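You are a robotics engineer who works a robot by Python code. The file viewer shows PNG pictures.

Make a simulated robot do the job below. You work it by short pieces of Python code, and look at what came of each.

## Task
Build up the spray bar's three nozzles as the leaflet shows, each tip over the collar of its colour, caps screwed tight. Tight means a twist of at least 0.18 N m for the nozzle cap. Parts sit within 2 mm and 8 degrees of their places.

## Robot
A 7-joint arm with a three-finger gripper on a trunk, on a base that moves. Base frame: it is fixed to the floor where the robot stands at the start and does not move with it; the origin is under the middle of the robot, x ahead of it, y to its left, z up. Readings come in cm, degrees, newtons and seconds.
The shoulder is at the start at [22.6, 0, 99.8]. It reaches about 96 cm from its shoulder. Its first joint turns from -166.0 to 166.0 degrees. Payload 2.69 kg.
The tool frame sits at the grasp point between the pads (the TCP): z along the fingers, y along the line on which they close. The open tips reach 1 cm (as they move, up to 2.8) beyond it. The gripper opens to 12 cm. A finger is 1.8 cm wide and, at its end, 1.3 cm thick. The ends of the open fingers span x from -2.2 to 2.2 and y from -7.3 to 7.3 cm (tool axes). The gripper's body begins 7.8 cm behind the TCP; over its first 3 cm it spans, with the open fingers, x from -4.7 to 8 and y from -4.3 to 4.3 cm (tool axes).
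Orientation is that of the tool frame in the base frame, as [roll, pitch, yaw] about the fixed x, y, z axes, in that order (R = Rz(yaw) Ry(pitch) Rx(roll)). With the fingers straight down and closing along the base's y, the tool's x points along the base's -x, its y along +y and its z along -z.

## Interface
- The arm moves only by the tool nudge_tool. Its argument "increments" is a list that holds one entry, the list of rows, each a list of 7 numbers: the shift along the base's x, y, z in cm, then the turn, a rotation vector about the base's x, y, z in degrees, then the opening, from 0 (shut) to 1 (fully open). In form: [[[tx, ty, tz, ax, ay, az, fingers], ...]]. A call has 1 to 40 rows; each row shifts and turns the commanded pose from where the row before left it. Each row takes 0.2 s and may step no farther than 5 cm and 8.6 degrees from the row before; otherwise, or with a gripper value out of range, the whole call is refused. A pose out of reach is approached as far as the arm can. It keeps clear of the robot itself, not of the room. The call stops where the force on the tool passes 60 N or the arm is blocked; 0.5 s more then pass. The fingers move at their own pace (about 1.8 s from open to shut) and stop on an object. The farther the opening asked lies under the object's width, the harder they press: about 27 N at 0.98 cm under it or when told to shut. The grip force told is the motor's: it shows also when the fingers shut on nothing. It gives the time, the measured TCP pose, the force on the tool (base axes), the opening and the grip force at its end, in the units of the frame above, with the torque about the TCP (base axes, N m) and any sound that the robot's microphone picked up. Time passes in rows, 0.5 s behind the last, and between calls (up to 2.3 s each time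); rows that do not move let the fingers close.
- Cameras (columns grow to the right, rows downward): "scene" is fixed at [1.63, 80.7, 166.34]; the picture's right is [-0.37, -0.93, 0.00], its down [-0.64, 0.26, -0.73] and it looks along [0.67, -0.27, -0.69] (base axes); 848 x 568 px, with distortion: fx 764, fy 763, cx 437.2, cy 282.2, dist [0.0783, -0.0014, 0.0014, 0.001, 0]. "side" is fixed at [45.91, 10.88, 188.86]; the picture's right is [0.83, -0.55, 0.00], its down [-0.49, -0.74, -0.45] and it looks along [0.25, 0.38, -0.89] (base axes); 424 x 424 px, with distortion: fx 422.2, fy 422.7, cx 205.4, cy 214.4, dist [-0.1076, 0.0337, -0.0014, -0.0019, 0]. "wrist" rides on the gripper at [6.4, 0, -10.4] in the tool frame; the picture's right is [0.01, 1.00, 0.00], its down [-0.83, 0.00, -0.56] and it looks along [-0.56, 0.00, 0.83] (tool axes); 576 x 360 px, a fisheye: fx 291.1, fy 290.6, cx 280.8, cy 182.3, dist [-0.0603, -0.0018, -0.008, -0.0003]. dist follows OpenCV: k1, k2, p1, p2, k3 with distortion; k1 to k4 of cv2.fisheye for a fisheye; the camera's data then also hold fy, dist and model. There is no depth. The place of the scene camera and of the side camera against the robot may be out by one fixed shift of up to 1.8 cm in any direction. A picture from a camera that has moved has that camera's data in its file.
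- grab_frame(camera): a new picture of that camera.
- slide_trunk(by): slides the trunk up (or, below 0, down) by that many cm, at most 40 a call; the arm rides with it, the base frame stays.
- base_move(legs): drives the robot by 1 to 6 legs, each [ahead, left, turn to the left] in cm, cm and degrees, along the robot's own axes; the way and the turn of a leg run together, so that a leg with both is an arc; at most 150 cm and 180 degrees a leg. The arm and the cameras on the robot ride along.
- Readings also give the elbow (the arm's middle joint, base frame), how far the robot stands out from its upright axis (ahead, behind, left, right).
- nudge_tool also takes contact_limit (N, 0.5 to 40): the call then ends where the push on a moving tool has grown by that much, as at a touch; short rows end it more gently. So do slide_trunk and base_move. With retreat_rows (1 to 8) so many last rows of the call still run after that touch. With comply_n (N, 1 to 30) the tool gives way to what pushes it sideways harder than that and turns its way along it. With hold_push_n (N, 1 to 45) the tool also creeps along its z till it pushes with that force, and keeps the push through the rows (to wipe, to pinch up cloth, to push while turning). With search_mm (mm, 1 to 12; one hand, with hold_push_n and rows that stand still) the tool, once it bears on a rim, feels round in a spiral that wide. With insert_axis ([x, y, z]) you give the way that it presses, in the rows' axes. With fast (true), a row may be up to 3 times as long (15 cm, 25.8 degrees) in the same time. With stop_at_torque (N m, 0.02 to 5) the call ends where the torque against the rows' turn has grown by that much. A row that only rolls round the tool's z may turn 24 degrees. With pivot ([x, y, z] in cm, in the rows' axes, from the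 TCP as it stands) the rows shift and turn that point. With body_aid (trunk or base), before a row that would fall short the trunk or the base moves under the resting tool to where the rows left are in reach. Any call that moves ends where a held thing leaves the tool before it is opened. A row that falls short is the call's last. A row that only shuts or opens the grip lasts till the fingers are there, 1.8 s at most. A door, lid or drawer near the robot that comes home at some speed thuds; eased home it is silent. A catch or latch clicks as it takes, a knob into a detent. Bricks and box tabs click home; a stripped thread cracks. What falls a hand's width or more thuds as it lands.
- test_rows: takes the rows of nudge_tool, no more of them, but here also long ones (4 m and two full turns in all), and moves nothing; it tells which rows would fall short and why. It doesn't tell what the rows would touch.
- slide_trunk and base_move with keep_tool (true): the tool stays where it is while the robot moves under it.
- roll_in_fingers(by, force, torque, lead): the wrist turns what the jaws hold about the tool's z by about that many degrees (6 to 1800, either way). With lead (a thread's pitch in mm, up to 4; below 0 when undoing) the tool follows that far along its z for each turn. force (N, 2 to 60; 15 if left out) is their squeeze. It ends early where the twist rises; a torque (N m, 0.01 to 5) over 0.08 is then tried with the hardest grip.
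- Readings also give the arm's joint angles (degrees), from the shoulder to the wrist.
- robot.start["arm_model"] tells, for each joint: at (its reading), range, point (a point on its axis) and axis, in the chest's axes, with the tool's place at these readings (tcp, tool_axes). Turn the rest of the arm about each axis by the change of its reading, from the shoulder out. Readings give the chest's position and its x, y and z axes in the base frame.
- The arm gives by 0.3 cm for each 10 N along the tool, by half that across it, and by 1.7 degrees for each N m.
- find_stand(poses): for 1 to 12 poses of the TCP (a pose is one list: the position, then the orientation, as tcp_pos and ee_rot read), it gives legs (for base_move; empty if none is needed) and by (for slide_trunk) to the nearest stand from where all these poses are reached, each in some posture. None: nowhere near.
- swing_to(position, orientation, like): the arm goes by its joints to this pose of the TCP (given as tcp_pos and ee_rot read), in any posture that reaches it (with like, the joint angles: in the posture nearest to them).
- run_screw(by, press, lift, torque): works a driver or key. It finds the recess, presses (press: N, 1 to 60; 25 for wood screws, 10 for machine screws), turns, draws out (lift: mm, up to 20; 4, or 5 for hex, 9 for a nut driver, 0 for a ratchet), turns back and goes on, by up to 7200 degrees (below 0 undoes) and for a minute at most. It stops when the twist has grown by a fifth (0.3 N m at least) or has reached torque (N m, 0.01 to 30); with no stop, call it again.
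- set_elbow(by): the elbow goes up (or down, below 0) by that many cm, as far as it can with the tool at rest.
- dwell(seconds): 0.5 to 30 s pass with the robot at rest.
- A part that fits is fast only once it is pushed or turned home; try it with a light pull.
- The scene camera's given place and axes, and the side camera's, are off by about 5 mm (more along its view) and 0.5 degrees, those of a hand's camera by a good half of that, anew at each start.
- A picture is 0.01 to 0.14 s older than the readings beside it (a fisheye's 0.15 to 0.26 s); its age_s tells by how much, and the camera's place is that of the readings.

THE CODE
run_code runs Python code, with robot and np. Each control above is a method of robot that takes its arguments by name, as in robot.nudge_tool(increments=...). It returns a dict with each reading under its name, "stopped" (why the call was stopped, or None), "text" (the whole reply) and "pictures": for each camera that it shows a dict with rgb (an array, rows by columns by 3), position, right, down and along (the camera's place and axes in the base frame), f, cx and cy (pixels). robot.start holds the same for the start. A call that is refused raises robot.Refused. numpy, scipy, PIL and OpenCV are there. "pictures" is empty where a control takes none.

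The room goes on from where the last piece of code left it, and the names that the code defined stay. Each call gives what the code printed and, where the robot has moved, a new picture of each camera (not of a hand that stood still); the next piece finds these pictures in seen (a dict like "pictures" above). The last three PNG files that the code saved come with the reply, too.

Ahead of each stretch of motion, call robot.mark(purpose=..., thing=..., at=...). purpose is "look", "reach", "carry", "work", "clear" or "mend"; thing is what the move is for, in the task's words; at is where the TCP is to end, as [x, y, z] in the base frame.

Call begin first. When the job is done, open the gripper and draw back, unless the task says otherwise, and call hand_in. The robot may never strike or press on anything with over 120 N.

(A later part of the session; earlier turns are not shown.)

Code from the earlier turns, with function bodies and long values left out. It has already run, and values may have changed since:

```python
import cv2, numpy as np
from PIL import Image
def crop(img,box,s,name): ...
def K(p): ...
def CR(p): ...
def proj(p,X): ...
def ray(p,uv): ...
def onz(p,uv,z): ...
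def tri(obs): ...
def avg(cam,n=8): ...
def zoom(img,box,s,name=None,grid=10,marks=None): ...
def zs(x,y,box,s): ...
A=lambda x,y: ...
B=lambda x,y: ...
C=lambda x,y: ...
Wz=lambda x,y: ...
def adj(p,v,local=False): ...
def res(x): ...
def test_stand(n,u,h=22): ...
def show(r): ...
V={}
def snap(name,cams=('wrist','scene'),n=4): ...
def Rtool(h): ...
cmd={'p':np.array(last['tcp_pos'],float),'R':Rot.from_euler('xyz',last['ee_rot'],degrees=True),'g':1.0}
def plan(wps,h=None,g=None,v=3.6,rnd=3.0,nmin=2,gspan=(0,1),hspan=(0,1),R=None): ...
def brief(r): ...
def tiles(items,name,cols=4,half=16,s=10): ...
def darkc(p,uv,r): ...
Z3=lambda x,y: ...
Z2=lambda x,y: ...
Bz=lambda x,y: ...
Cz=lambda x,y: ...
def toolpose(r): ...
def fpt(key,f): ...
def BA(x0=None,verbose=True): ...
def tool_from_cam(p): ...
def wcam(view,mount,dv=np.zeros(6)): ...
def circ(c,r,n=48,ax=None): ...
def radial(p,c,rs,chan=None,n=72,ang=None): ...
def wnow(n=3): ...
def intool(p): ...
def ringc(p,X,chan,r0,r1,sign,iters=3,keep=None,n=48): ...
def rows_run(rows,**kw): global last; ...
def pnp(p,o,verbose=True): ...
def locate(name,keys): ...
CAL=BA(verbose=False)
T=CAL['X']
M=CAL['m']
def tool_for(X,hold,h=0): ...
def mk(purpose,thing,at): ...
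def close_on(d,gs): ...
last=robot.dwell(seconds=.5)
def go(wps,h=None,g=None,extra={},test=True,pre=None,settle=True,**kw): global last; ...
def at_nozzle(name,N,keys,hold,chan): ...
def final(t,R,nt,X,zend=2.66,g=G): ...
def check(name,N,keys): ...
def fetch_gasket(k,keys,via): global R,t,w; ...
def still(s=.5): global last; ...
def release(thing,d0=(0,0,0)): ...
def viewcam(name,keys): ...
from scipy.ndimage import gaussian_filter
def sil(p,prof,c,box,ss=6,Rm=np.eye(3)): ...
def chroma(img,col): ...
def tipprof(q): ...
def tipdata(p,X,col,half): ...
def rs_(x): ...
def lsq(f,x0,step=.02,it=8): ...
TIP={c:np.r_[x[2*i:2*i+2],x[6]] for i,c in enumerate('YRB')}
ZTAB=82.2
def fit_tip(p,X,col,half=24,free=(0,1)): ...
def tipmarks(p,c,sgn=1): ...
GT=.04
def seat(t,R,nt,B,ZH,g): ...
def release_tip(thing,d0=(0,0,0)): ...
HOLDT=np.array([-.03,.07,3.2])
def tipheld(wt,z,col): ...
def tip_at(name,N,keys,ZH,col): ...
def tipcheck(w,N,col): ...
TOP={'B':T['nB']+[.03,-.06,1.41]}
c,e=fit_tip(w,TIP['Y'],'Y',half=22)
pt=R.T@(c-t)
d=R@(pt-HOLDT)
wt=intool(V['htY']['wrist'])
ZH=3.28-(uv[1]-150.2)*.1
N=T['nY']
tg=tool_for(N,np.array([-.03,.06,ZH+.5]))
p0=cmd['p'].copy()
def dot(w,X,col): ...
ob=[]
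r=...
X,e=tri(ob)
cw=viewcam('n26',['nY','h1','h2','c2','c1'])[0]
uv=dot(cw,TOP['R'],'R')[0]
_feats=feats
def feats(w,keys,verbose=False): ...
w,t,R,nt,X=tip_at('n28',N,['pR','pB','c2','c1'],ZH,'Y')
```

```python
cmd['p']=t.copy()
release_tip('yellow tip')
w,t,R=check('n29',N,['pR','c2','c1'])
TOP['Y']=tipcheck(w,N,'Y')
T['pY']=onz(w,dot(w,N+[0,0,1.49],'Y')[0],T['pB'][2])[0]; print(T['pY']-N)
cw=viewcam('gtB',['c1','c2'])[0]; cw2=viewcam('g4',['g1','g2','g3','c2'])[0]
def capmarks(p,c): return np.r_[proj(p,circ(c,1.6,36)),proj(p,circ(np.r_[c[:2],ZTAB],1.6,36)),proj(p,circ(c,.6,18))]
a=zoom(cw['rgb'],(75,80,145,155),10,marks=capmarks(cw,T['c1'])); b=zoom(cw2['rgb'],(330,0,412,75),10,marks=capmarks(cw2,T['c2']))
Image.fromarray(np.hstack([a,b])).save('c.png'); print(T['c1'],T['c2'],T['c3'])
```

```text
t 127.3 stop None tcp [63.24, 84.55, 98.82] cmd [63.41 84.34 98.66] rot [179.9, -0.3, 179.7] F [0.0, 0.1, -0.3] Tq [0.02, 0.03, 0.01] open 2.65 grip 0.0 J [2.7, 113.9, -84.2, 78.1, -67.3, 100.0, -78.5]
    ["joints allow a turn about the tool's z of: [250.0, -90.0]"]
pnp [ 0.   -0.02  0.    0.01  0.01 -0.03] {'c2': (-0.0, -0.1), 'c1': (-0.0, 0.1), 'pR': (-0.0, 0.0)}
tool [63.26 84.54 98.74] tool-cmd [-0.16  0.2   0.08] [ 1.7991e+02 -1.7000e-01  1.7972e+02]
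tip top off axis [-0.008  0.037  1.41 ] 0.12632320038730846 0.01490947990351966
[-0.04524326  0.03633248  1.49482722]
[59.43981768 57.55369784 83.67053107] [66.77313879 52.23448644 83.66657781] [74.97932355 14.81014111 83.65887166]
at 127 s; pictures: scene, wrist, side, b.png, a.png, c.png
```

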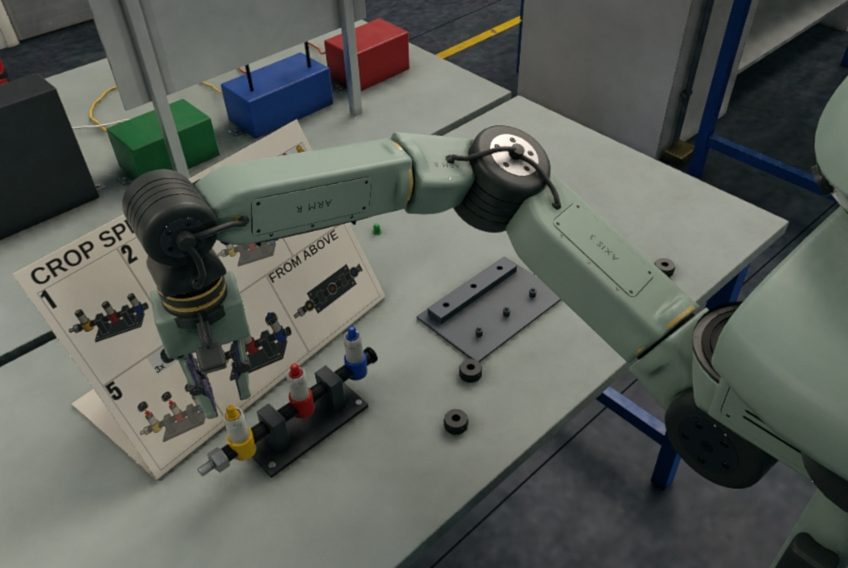

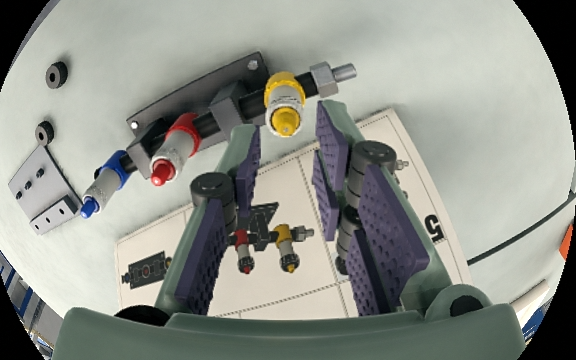

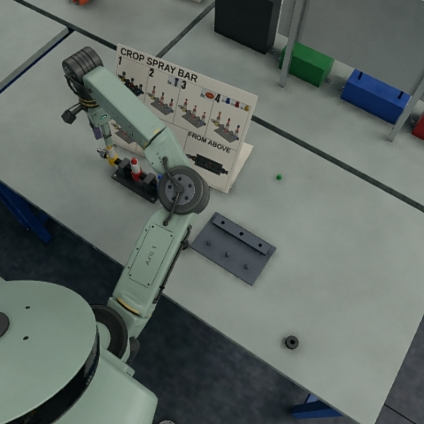

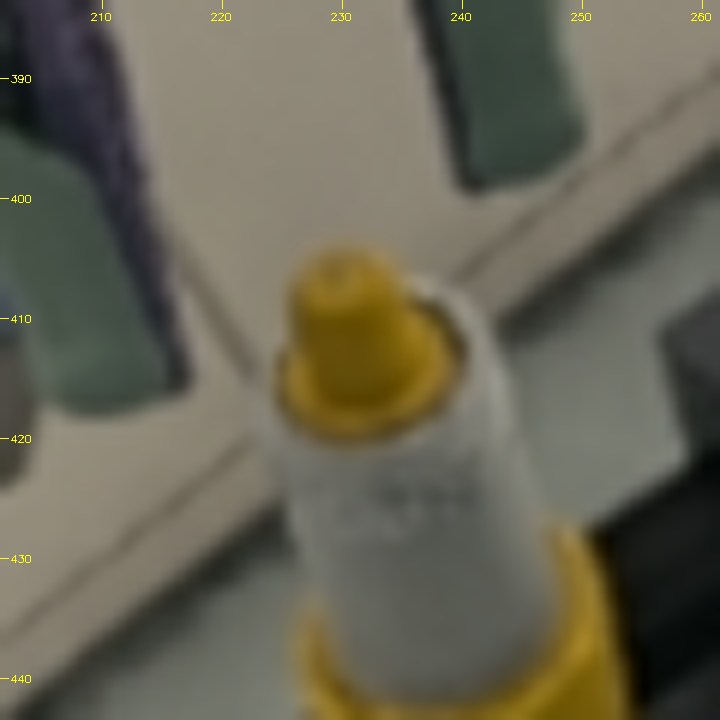

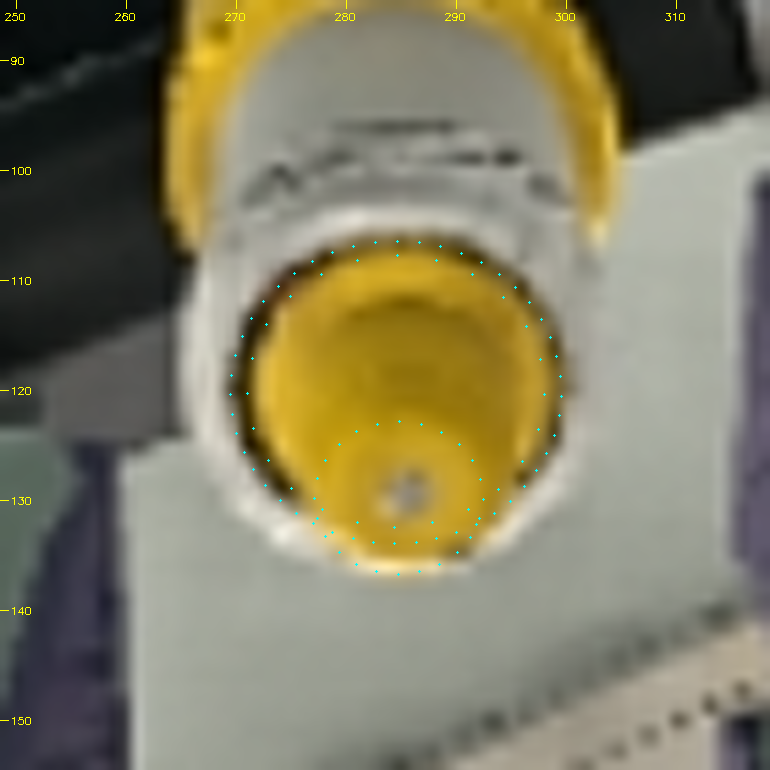

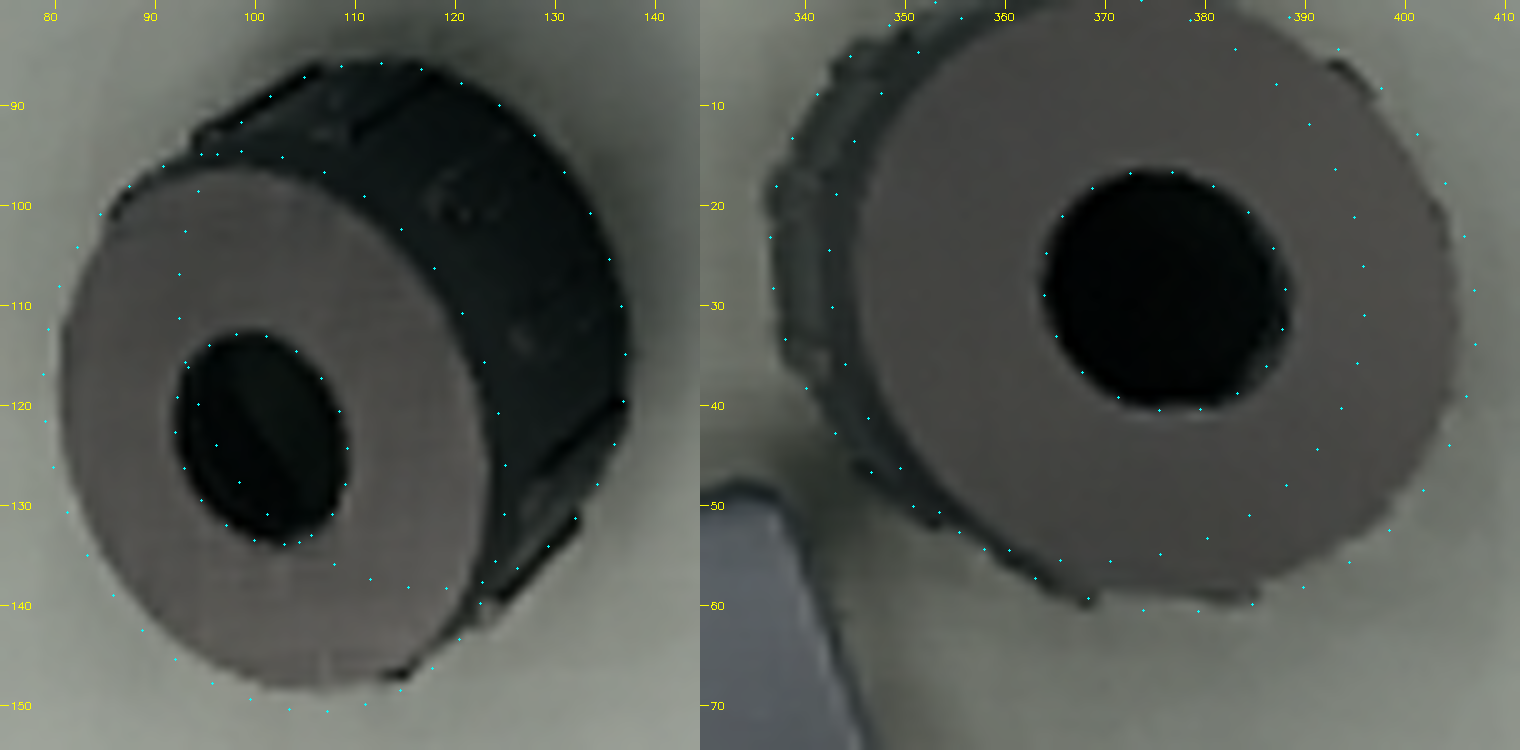

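```python
cmd['p']=t.copy()
HOLDC=np.array([-.02,.03,1.5])
def reach_cap(k,via,keys,h=0):
    tgt=tool_for(T[k],HOLDC,h); mk('reach','nozzle cap',tgt)
    go(via+[tgt+[0,0,7],tgt+[0,0,2.2]],h=h,g=.38,v=3.5,gspan=(0.1,.7),hspan=(0,.85))
    snap('a'+k,('wrist',))
    w,t,R,o=locate('a'+k,keys); assert k in o
    pt=R.T@(onz(w,o[k],T[k][2])[0]-t); print(k,'in tool',pt.round(3))
    d=R@(pt-HOLDC); cmd['p']=t.copy()
    go([t+d],v=1.2,nmin=3)
    snap('g'+k,('wrist',))
    w,t,R,o=locate('g'+k,keys); assert k in o
    pt=R.T@(onz(w,o[k],T[k][2])[0]-t); print(k,'in tool',pt.round(3))
    zoom(w['rgb'],(220,90,360,210),6,'a.png',marks=capmarks(w,T[k]))
    return w,t,R,pt
w,t,R,pt=reach_cap('c1',[[60.3,68,98.5]],['c1','c2','h1','h2','h3','pB'])
```

```text
t 130.2 stop None tcp [59.54, 57.55, 87.37] cmd [59.42 57.52 87.37] rot [179.8, -0.1, 179.6] F [-0.2, 0.2, -0.2] Tq [0.0, -0.03, -0.01] open 4.56 grip 0.0 J [48.4, 104.0, -74.4, 135.9, -69.2, 90.3, -67.7]
    ["joints allow a turn about the tool's z of: [250.0, -110.0]"]
c2 [207.13 228.98] [-0.1 -0.   0. ] 0.637 0.072 False
pnp [ 0.08 -0.02  0.03 -0.   -0.01  0.  ] {'c1': (-0.0, 0.0)}
tool [59.7  57.5  87.31] tool-cmd [ 0.28 -0.02 -0.06] [1.7984e+02 1.4000e-01 1.7977e+02]
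c1 in tool [0.266 0.041 3.635]
t 131.5 stop None tcp [59.27, 57.37, 85.0] cmd [59.41 57.52 85.17] rot [179.8, -0.1, 179.6] F [-0.6, -0.9, -0.5] Tq [-0.03, -0.02, -0.02] open 4.56 grip 0.0 J [48.2, 102.8, -77.6, 137.6, -72.4, 88.5, -66.6]
    ["joints allow a turn about the tool's z of: [240.0, -110.0]"]
pnp [-0.   -0.    0.13  0.01  0.01 -0.21] {'c1': (0.1, 0.1), 'c2': (-0.3, -0.1)}
tool [59.33 57.37 85.19] tool-cmd [-0.09 -0.15  0.02] [1.7980e+02 3.0000e-02 1.7949e+02]
c1 in tool [-0.106  0.169  1.52 ]
at 132 s; pictures: scene, wrist, side, a.png
```

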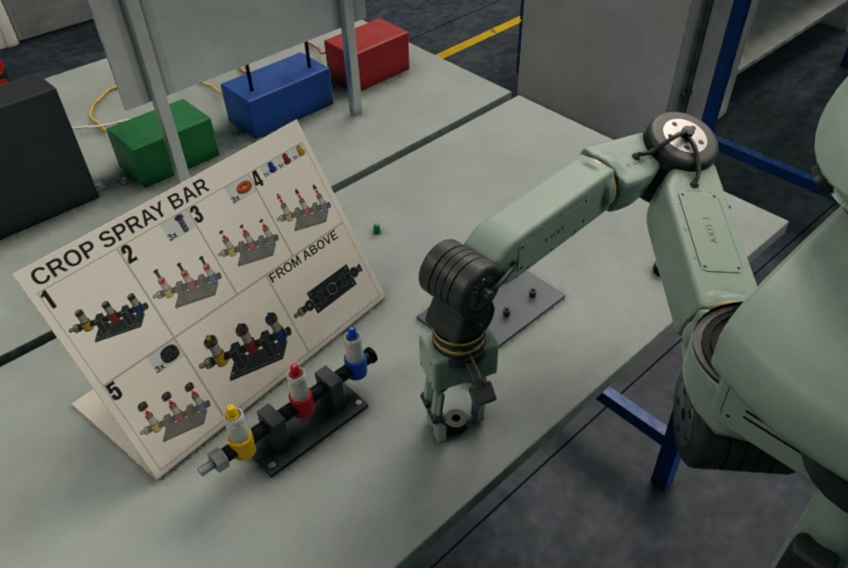

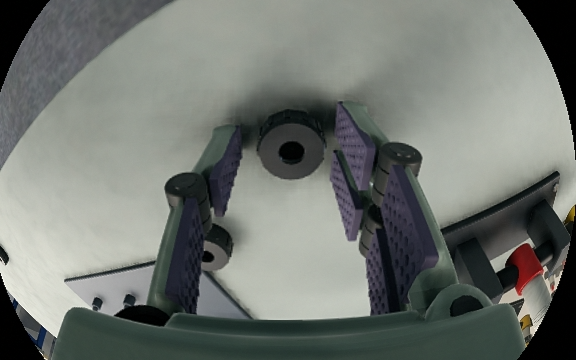

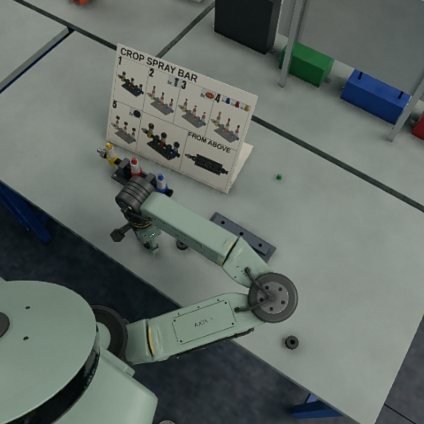

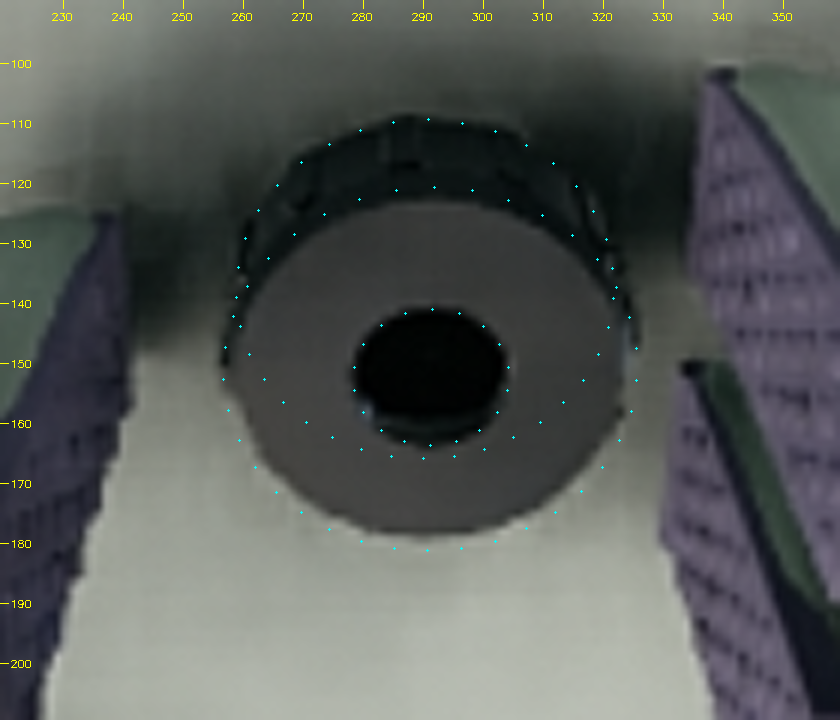

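```python
GC=.205
def capheld(p,z):
    wt=intool(p); uv,X,r,e=ringc(wt,[-.02,.03,z],None,1.25,1.75,1,iters=3,keep=lambda a:(a>120)&(a<240)); uv,X,r,e=ringc(wt,[-.02,.03,z],None,.35,.9,1,iters=4)
    return uv,X,r,e
d=R@(pt-HOLDC); d[2]=0; cmd['p']=t.copy()
close_on(d,[.33,.28,.235,GC])
snap('hc1',('wrist',))
w,t,R,o=locate('hc1',['c1','c2'])
ZC=(R.T@(T['c1']-t))[2]; print(ZC,capheld(V['hc1']['wrist'],ZC))
assert 2.8<last['opening']<3.25
cmd['p']=t.copy()
N=T['nY']; tg=tool_for(N,np.array([-.02,.03,ZC+1.5+.5])); mk('carry','nozzle cap onto the yellow nozzle',tg-[0,0,1.3])
p0=cmd['p'].copy()
go([p0+[0,0,8],[60.5,70,99.6],np.r_[tg[:2],99.6],tg],h=0,v=3.2,rnd=2.5,pre=[[0,0,.3,0,0,0,GC]]); still()
def cap_at(name,N,keys,ZC):
    snap(name,('wrist','scene'))
    w,t,R,o=locate(name,keys)
    nt=R.T@(N-t); print('nozzle in tool',nt.round(3))
    wt=intool(V[name]['wrist']); uv,X,r,e=capheld(V[name]['wrist'],ZC); print('held top',uv.round(2),X.round(3),round(r,3),round(e,3))
    zoom(w['rgb'],(235,80,345,190),8,'a.png',marks=np.r_[proj(w,circ(N,1.1)),proj(wt,circ(X,1.5,24)),proj(wt,circ(X,.61,24))])
    u,v=proj(CAL['S'],N)[0].astype(int); zoom(V[name]['scene']['rgb'],(u-35,v-45,u+35,v+25),11,'b.png',marks=proj(CAL['S'],circ(t+R@X,1.5,24)))
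    print('cap top over rim by',nt[2]-ZC)
    return w,t,R,nt,X
w,t,R,nt,X=cap_at('n30',N,['pR','c2','h1'],ZC)
```

```text
t 132.8 stop None tcp [59.29, 57.43, 85.13] cmd [59.42 57.51 85.19] rot [179.8, -0.1, 179.6] F [-0.2, 0.2, -0.2] Tq [-0.03, -0.03, -0.03] open 3.08 grip 15.0 J [48.0, 102.8, -77.7, 137.4, -72.4, 88.5, -66.6]
    ['mean force: [0.13, 0.19, 0.2]', "joints allow a turn about the tool's z of: [240.0, -110.0]"]
c2 [209.17 262.42] [0.5  0.46 0.  ] 0.624 0.108 False
pnp [ 0.05 -0.08  0.02 -0.   -0.   -0.  ] {'c1': (-0.0, 0.0)}
tool [59.38 57.51 85.1 ] tool-cmd [-0.04 -0.   -0.09] [1.7974e+02 8.0000e-02 1.7973e+02]
1.4250195086743638 (array([288.43595387, 152.67327577]), array([-0.06072265,  0.03609814,  1.42501951]), np.float64(0.6102723976286931), np.float64(0.010331248113207658))
t 136.6 stop None tcp [63.28, 84.5, 96.64] cmd [63.42 84.41 96.43] rot [179.8, -0.1, 179.6] F [0.3, 0.3, 0.2] Tq [0.03, 0.04, 0.01] open 3.08 grip 15.3 J [3.2, 110.3, -82.7, 80.4, -71.0, 99.9, -77.0]
    ["joints allow a turn about the tool's z of: [250.0, -90.0]"]
t 137.1 stop None tcp [63.27, 84.5, 96.63] cmd [63.42 84.41 96.43] rot [179.8, -0.1, 179.6] F [-0.8, -0.7, -0.2] Tq [0.03, -0.03, -0.02] open 3.08 grip 15.3 J [3.2, 110.3, -82.7, 80.4, -71.0, 99.9, -77.0]
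    ['mean force: [-0.1, 0.17, -0.28]']
h1 [ 54.53 218.8 ] [-0.16  0.44  0.  ] 0.493 0.028 False
pnp [ 0.01 -0.07  0.25 -0.01  0.02 -0.09] {'c2': (-0.0, -0.1), 'pR': (-0.0, 0.1)}
tool [63.4  84.54 96.69] tool-cmd [-0.01  0.13  0.26] [1.7973e+02 1.0000e-01 1.7967e+02]
nozzle in tool [-0.029 -0.119  3.682]
held top [288.26 154.63] [-0.163  0.03   1.425] 0.54 0.056
cap top over rim by 2.2572692118454265
at 137 s; pictures: scene, wrist, side, a.png, b.png
```

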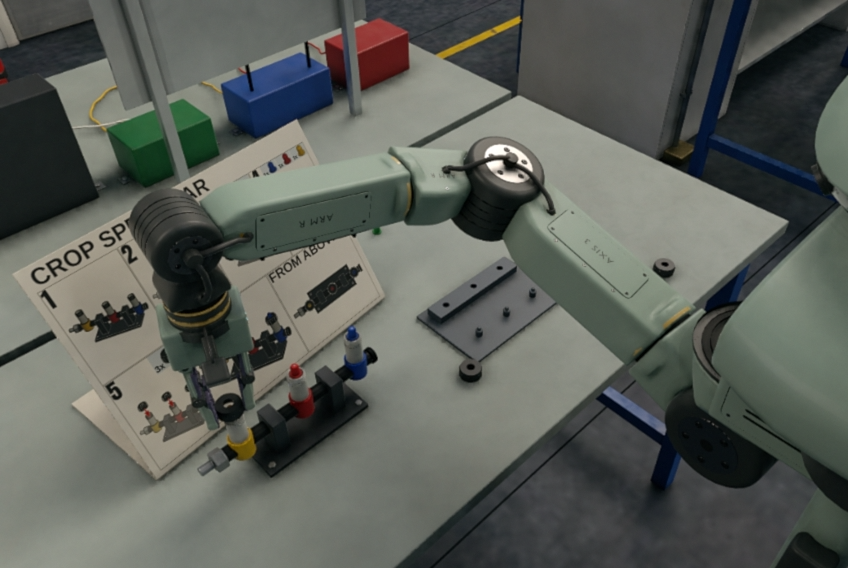

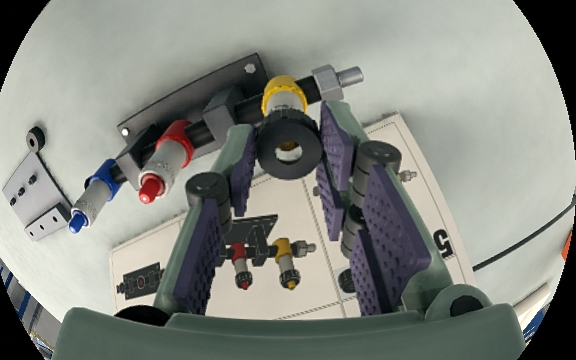

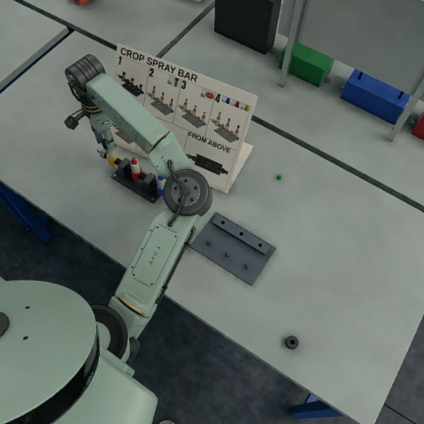

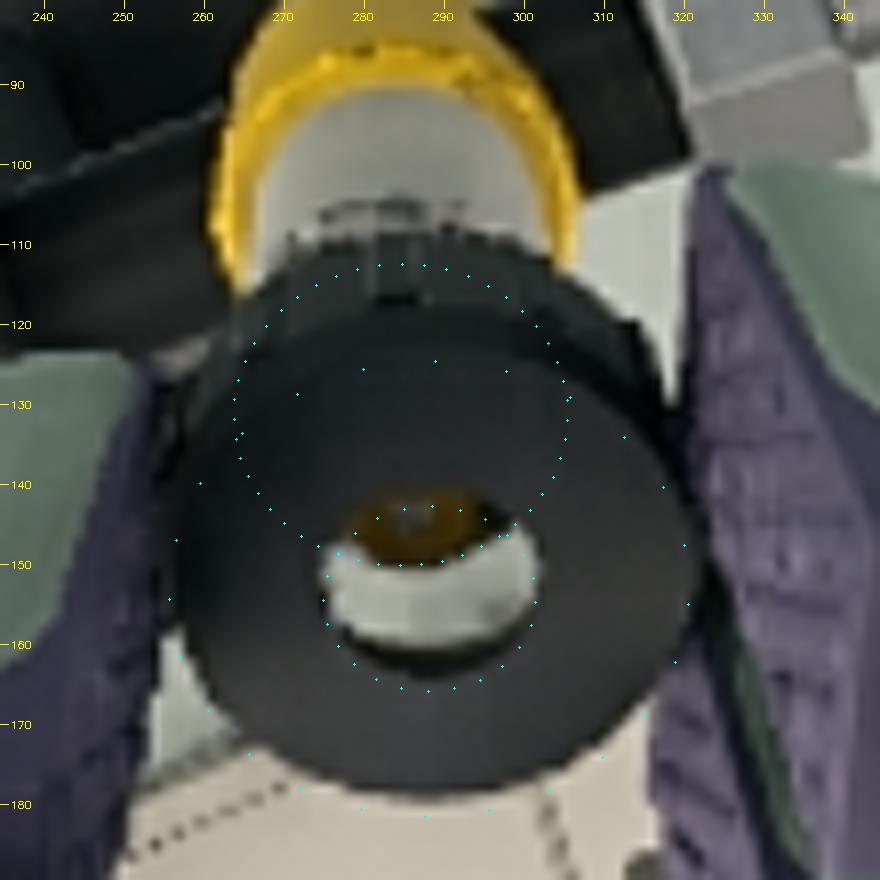

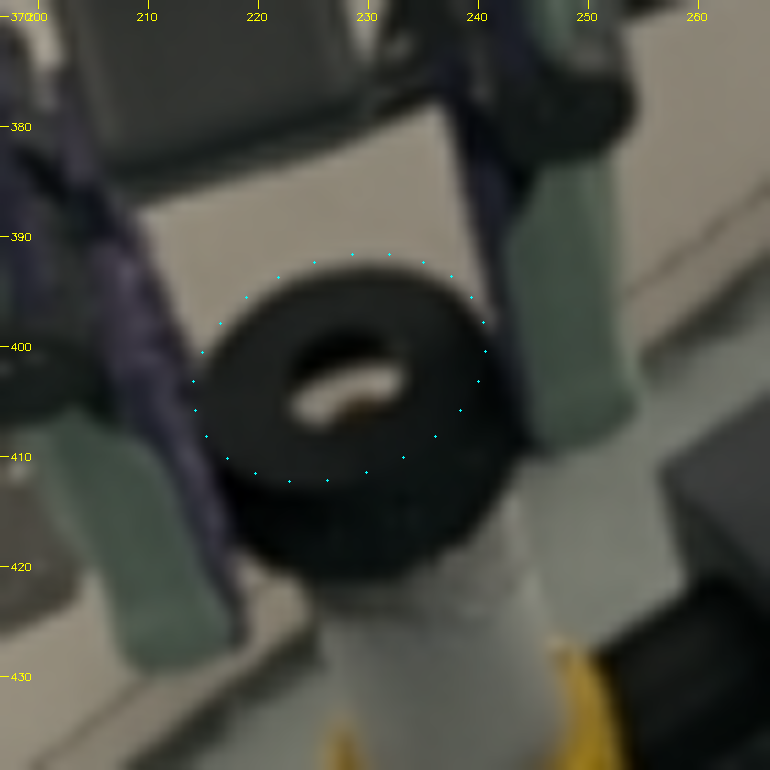

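```python
ZC=1.39; CAPXY=np.array([-.035,.036])
cmd['p']=t.copy(); d=R@np.array([nt[0]-CAPXY[0],nt[1]-CAPXY[1],0])
rows_run([[d[0],d[1],-.15,0,0,0,GC],[0,0,-.2,0,0,0,GC]]+[[0,0,-.2,0,0,0,GC]]*9,contact_limit=4)
w,t,R,nt,X=cap_at('n31',N,['pR','c2','h1'],ZC)
```

```text
t 139.3 stop stopped in row 8: the force on the tool changed by as much as was asked; the commanded pose now lies on the row's line, as far along as the tool got tcp [63.21, 84.54, 95.43] cmd [63.21 84.54 95.43] rot [179.5, 0.1, 179.8] F [0.5, 4.1, 0.6] Tq [0.1, -0.03, -0.01] open 3.08 grip 15.3 J [3.9, 109.4, -83.1, 82.2, -71.6, 98.7, -76.3]
    ["joints allow a turn about the tool's z of: [250.0, -90.0]", "stopped in row 8: the force on the tool changed by as much as was asked; the commanded pose now lies on the row's line, as far along as the tool got"]
c2 [ 26.49 147.51] [0.07 0.14 0.  ] 0.563 0.026 False
h1 [ 51.19 224.91] [0.02 0.15 0.  ] 0.504 0.03 False
pnp [-0.   -0.05  0.03 -0.01 -0.   -0.  ] {'pR': (-0.0, 0.0)}
tool [63.45 84.32 95.37] tool-cmd [ 0.24 -0.22 -0.06] [1.7956e+02 1.0000e-01 1.7969e+02]
nozzle in tool [0.016 0.103 2.371]
held top [288.91 152.89] [-0.053  0.057  1.39 ] 0.771 0.094
cap top over rim by 0.9807498130999821
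at 139 s; pictures: scene, wrist, side, a.png, b.png
```

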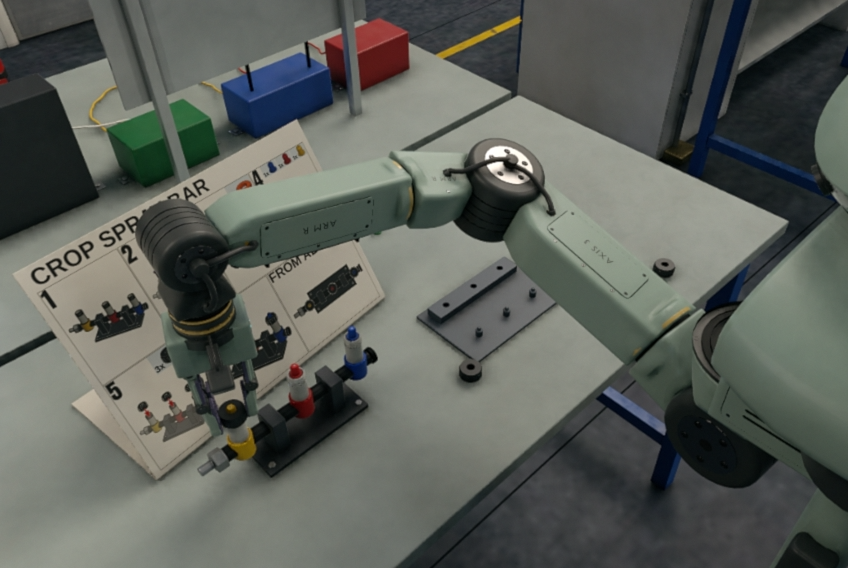

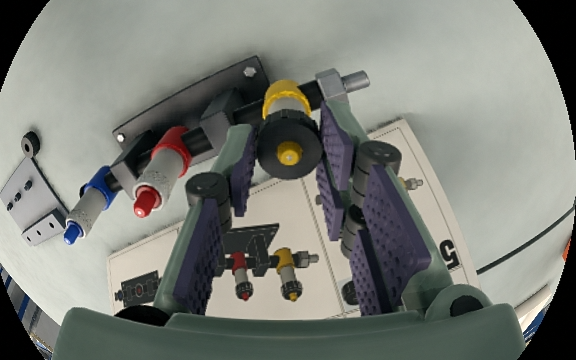

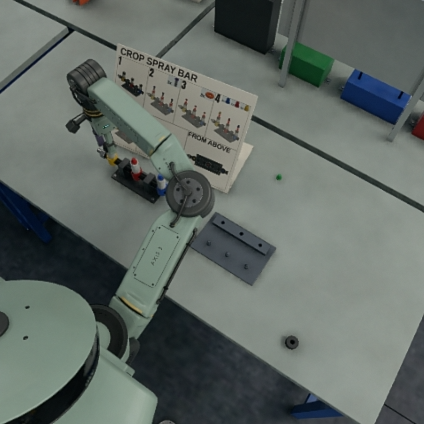

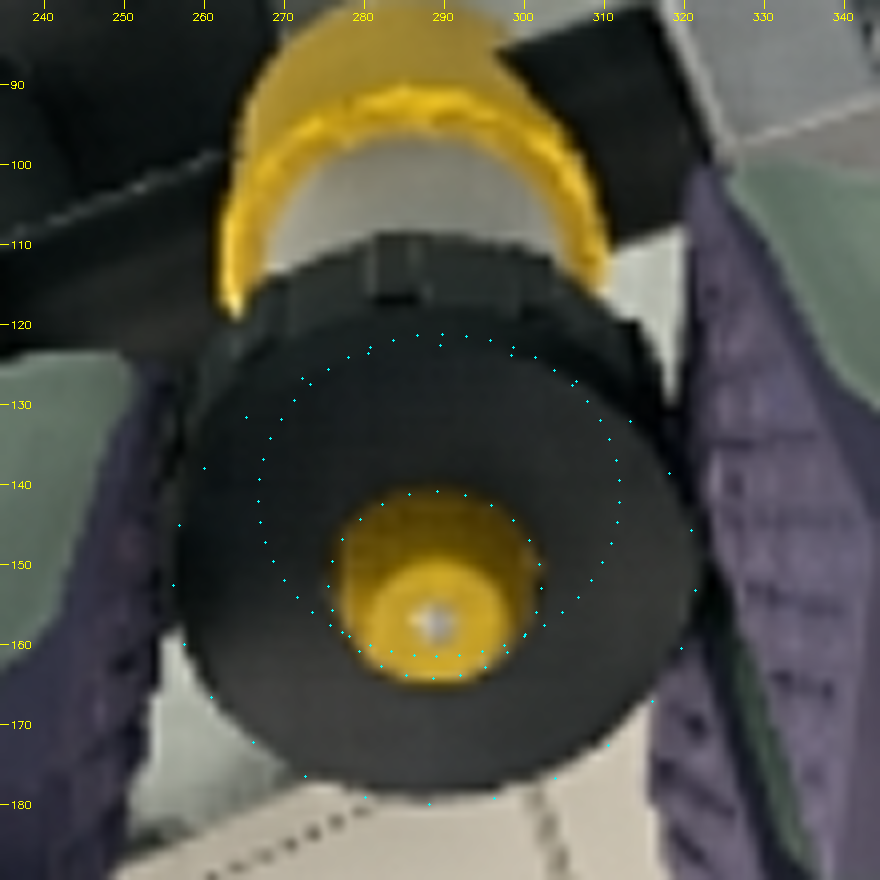

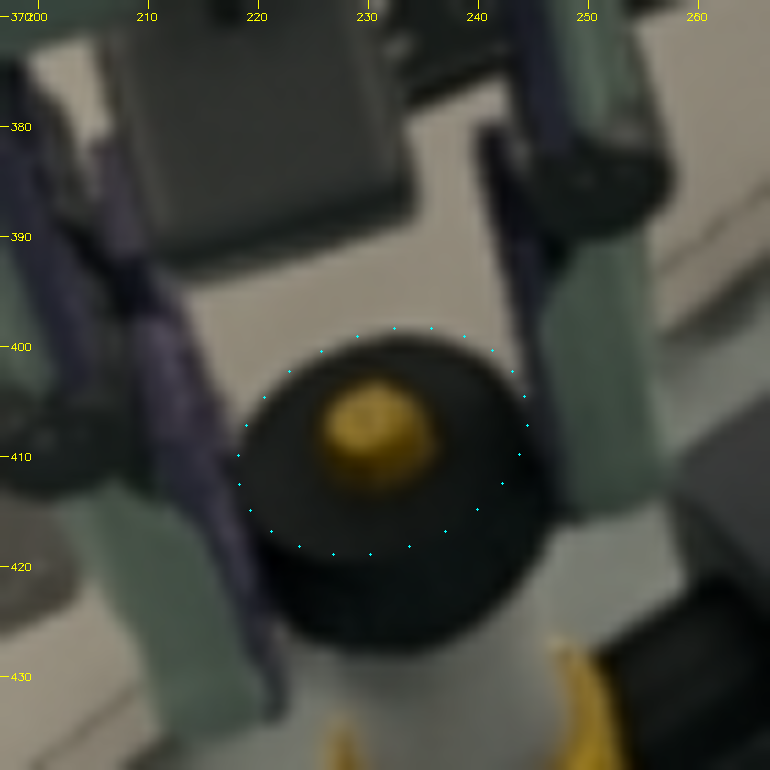

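```python
cmd['p']=t.copy()
rows_run([[0.01,.09,0,0,0,0,GC],[0,0,0,0,0,0,GC],[0,0,0,0,0,0,GC],[0,0,0,0,0,0,GC]],hold_push_n=4)
print(last['text'])
w,t,R,nt,X=cap_at('n32',N,['pR','c2','h1'],ZC)
```

```text
t 140.2 stop None tcp [63.21, 84.54, 95.43] cmd [63.46 84.41 95.37] rot [179.4, 0.1, 179.8] F [1.6, 3.5, 4.3] Tq [0.03, -0.02, -0.04] open 3.08 grip 15.0 J [3.9, 109.4, -83.1, 82.2, -71.7, 98.6, -76.3]
    ['mean force: [1.32, 3.73, 4.53]', "joints allow a turn about the tool's z of: [250.0, -90.0]"]
time: 140.2
tcp_pos: [63.21, 84.54, 95.43]
ee_rot: [179.4, 0.1, 179.8]
force: [1.6, 3.5, 4.3]
mean force: [1.32, 3.73, 4.53]
torque: [0.03, -0.02, -0.04]
opening: 3.08
grasp_force: 15.0
joint angles: [3.9, 109.4, -83.1, 82.2, -71.7, 98.6, -76.3]
elbow: [67.98, 49.18, 112.3]
joints allow a turn about the tool's z of: [250.0, -90.0]
trunk travel left (down, up): [-57.5, 3.8]
robot x, y, heading: [16.42, 25.97, 22.5]
stands out: [70.5, 30.6, 40.6, 30.6]
chest position: [28.04, 31.04, 99.82]
chest axes: [[0.9236, 0.3834, 0.0002], [-0.3834, 0.9236, 0.0], [-0.0001, -0.0001, 1.0]]
c2 [ 26.23 147.56] [0.05 0.12 0.  ] 0.578 0.026 False
h1 [ 50.99 225.03] [0.02 0.11 0.  ] 0.522 0.031 False
pnp [-0.   -0.05  0.03 -0.01 -0.   -0.  ] {'pR': (-0.0, 0.0)}
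tool [63.44 84.32 95.37] tool-cmd [-0.01 -0.09 -0.  ] [1.7951e+02 1.4000e-01 1.7967e+02]
nozzle in tool [0.015 0.096 2.366]
held top [288.51 152.97] [-0.057  0.039  1.39 ] 0.779 0.089
cap top over rim by 0.9759967717351554
at 140 s; pictures: scene, wrist, side, a.png, b.png
```

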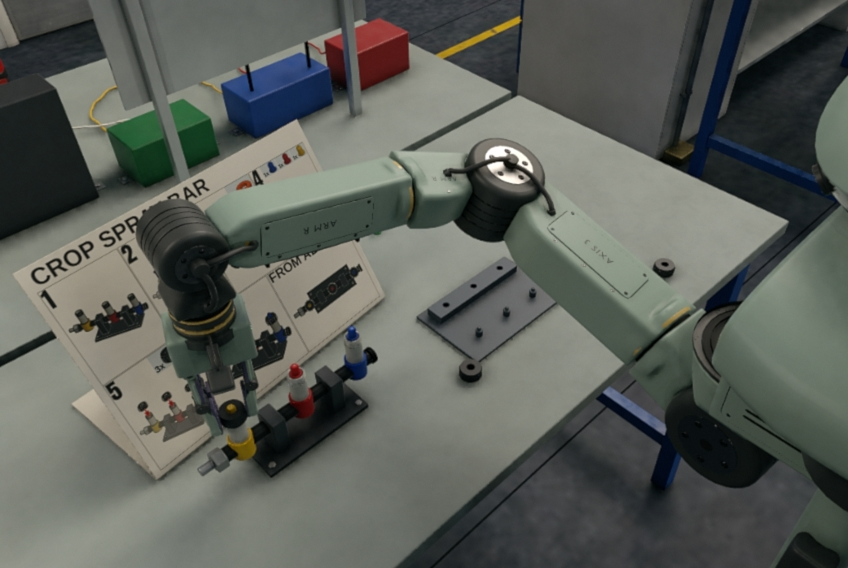

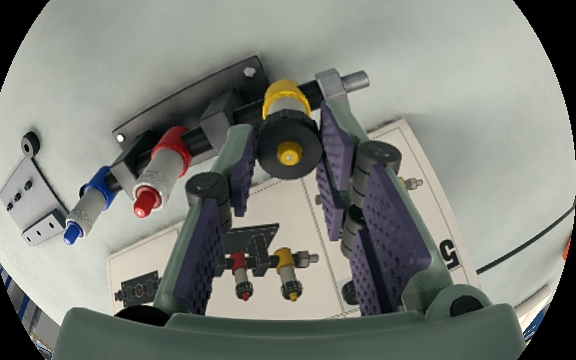

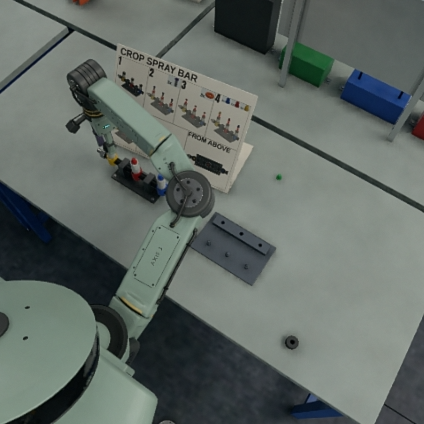

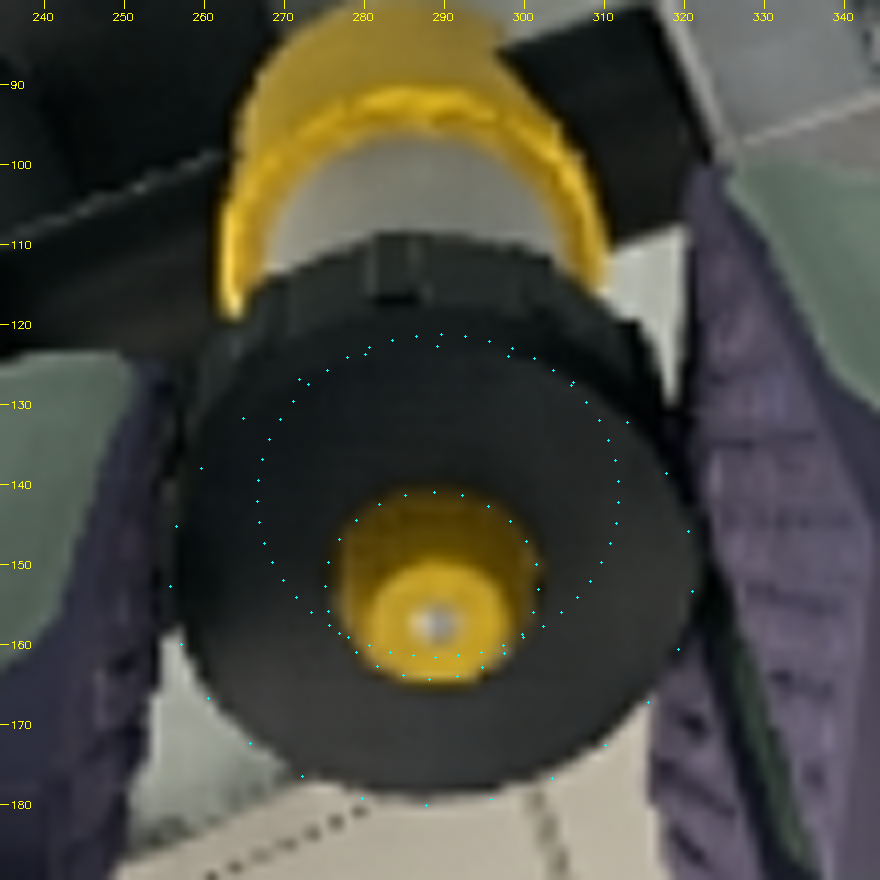

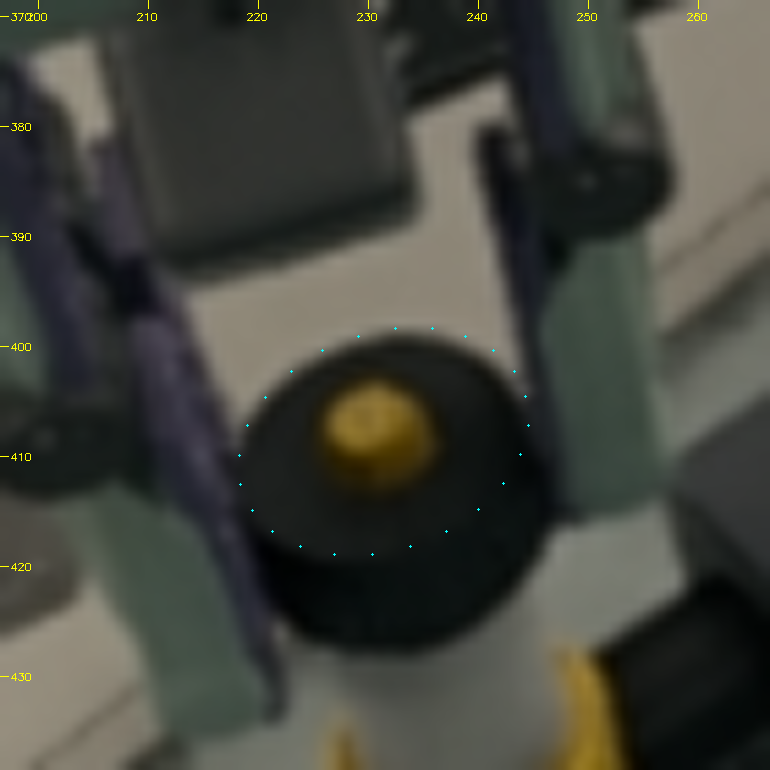

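```python
mk('work','nozzle cap on the yellow nozzle: screw it down',t-[0,0,.5])
def turn(deg,g,step=20,push=4,tq=.25,first=None):
    n=int(np.ceil(abs(deg)/step)); w_=np.ones(n); 
    rows=[[0,0,0,0,0,-deg/n,g] for i in range(n)]
    if first is not None: rows=[list(first)+[0,0,-4,g]]+rows
    kw={}
    if push: kw['hold_push_n']=push
    if tq: kw['stop_at_torque']=tq
    r=rows_run(rows,**kw); return r
print(robot.test_rows(increments=[[[0,0,0,0,0,-20,GC]]*12])['text'])
turn(236,GC,first=(.02,.08,0))
print(last['text'])
snap('s1',('wrist','scene'))
u,v=proj(CAL['S'],N)[0].astype(int); zoom(V['s1']['scene']['rgb'],(u-45,v-55,u+45,v+35),9,'b.png')
zoom(V['s1']['wrist']['rgb'],(235,80,345,190),8,'a.png')
```

```text
every row is in reach
t 143.3 stop None tcp [63.29, 84.5, 95.22] cmd [63.48 84.49 95.37] rot [179.8, 0.0, -60.4] F [1.5, 3.0, 3.7] Tq [0.1, -0.07, 0.05] open 3.08 grip 14.7 J [2.7, 125.0, -102.2, 81.6, -53.4, 85.0, 156.2]
    ["joints allow a turn about the tool's z of: [10.0, -330.0]"]
time: 143.3
tcp_pos: [63.29, 84.5, 95.22]
ee_rot: [179.8, 0.0, -60.4]
force: [1.5, 3.0, 3.7]
torque: [0.1, -0.07, 0.05]
opening: 3.08
grasp_force: 14.7
joint angles: [2.7, 125.0, -102.2, 81.6, -53.4, 85.0, 156.2]
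elbow: [64.17, 48.41, 119.66]
joints allow a turn about the tool's z of: [10.0, -330.0]
trunk travel left (down, up): [-57.5, 3.8]
robot x, y, heading: [16.42, 25.97, 22.5]
stands out: [70.2, 30.6, 40.6, 30.6]
chest position: [28.05, 31.05, 99.81]
chest axes: [[0.9236, 0.3833, 0.0], [-0.3833, 0.9236, -0.0001], [0.0, 0.0001, 1.0]]
at 143 s; pictures: scene, wrist, side, b.png, a.png
```

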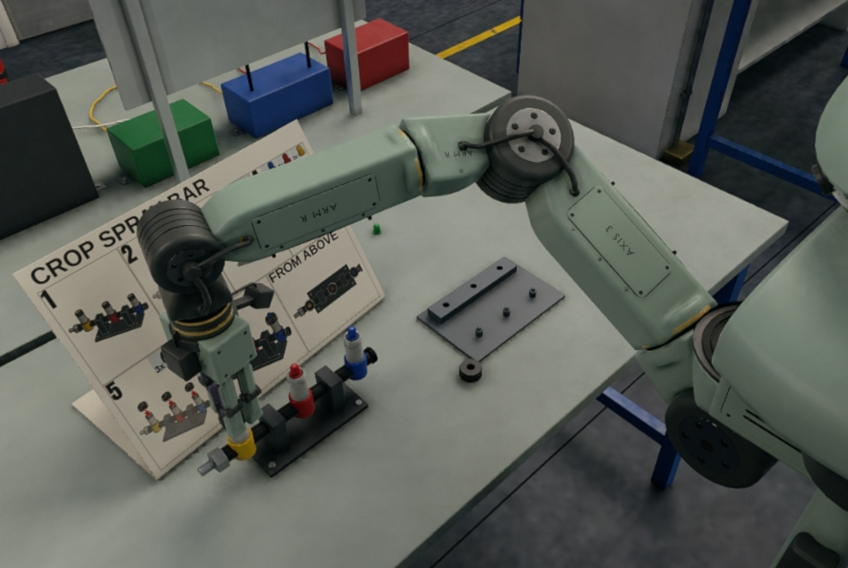

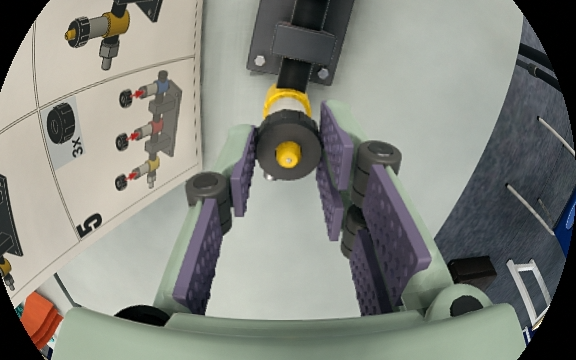

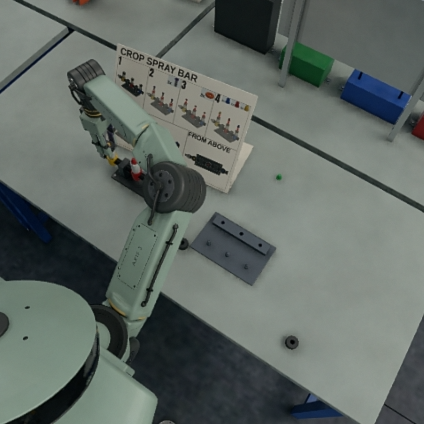

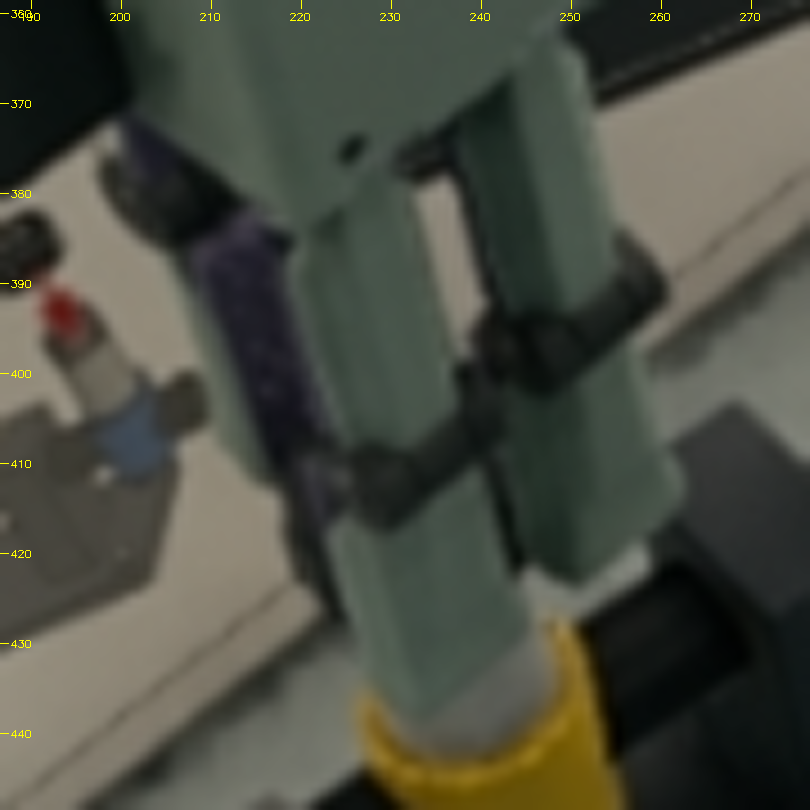

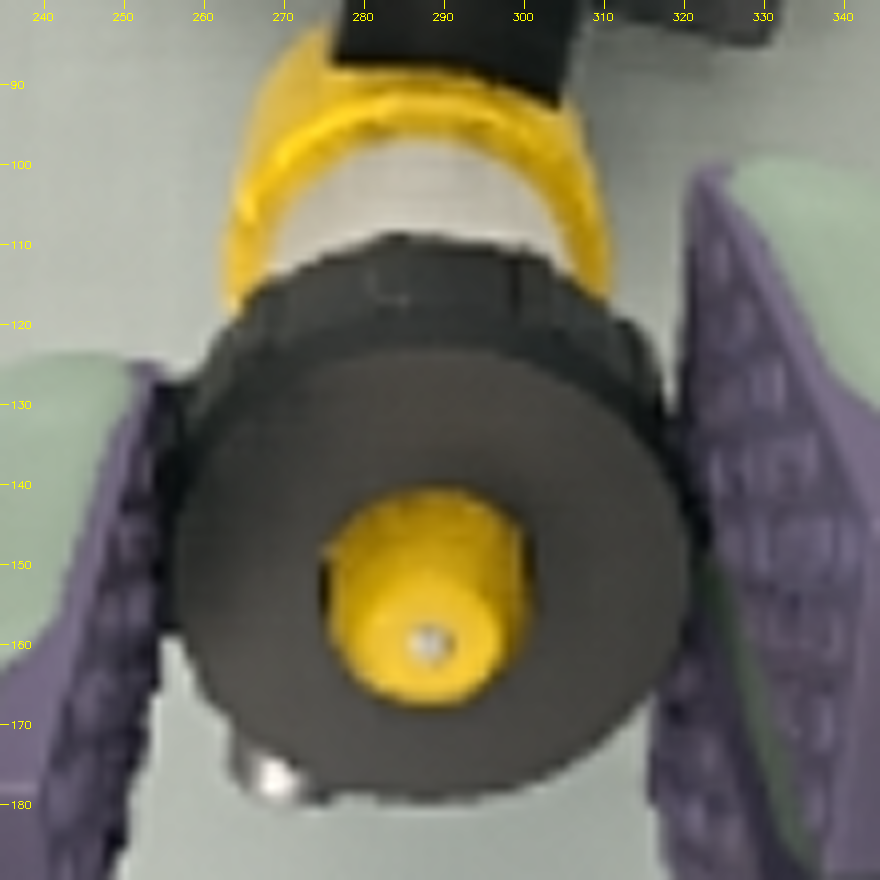

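```python
def regrip(back,g,go_=.34,dz=0):
    n=int(np.ceil(back/24))
    rows=[[0,0,0,0,0,0,go_]]+[[0,0,0,0,0,back/n,go_] for i in range(n)]+[[0,0,dz,0,0,0,go_-.03],[0,0,0,0,0,0,g]]
    tt=robot.test_rows(increments=[[[float(x) for x in r] for r in rows]])['text']
    if 'every row is in reach' not in tt: raise RuntimeError(tt)
    return rows_run(rows)
regrip(288,GC)
snap('s2',('wrist',)); a=zoom(V['s2']['wrist']['rgb'],(235,90,345,200),7)
assert 2.9<last['opening']<3.25
turn(288,GC)
print(last['text'])
snap('s3',('wrist','scene')); b=zoom(V['s3']['wrist']['rgb'],(235,90,345,200),7)
Image.fromarray(np.hstack([a,b])).save('a.png')
```

```text
t 147.9 stop None tcp [63.25, 84.46, 94.98] cmd [63.48 84.49 95.37] rot [179.7, -0.1, -132.1] F [-0.6, -0.3, 0.1] Tq [0.0, 0.0, 0.06] open 3.1 grip 16.0 J [3.0, 104.9, -78.7, 81.9, -76.2, 102.9, -123.5]
    ['mean force: [-0.04, -0.43, -0.08]', "joints allow a turn about the tool's z of: [300.0, -50.0]"]
t 151.4 stop None tcp [63.26, 84.44, 94.95] cmd [63.48 84.49 95.37] rot [179.9, 0.0, -60.0] F [1.6, 1.0, 4.8] Tq [0.13, -0.09, 0.03] open 3.1 grip 16.6 J [2.7, 125.1, -102.7, 82.0, -53.3, 84.4, 156.0]
    ["joints allow a turn about the tool's z of: [10.0, -330.0]"]
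time: 151.4
tcp_pos: [63.26, 84.44, 94.95]
ee_rot: [179.9, 0.0, -60.0]
force: [1.6, 1.0, 4.8]
torque: [0.13, -0.09, 0.03]
opening: 3.1
grasp_force: 16.6
joint angles: [2.7, 125.1, -102.7, 82.0, -53.3, 84.4, 156.0]
elbow: [64.1, 48.55, 119.96]
joints allow a turn about the tool's z of: [10.0, -330.0]
trunk travel left (down, up): [-57.5, 3.8]
robot x, y, heading: [16.42, 25.97, 22.5]
stands out: [70.1, 30.6, 40.6, 30.6]
chest position: [27.97, 31.14, 99.84]
chest axes: [[0.9236, 0.3834, 0.0001], [-0.3834, 0.9236, 0.0], [-0.0001, -0.0001, 1.0]]
at 151 s; pictures: scene, wrist, side, a.png
```

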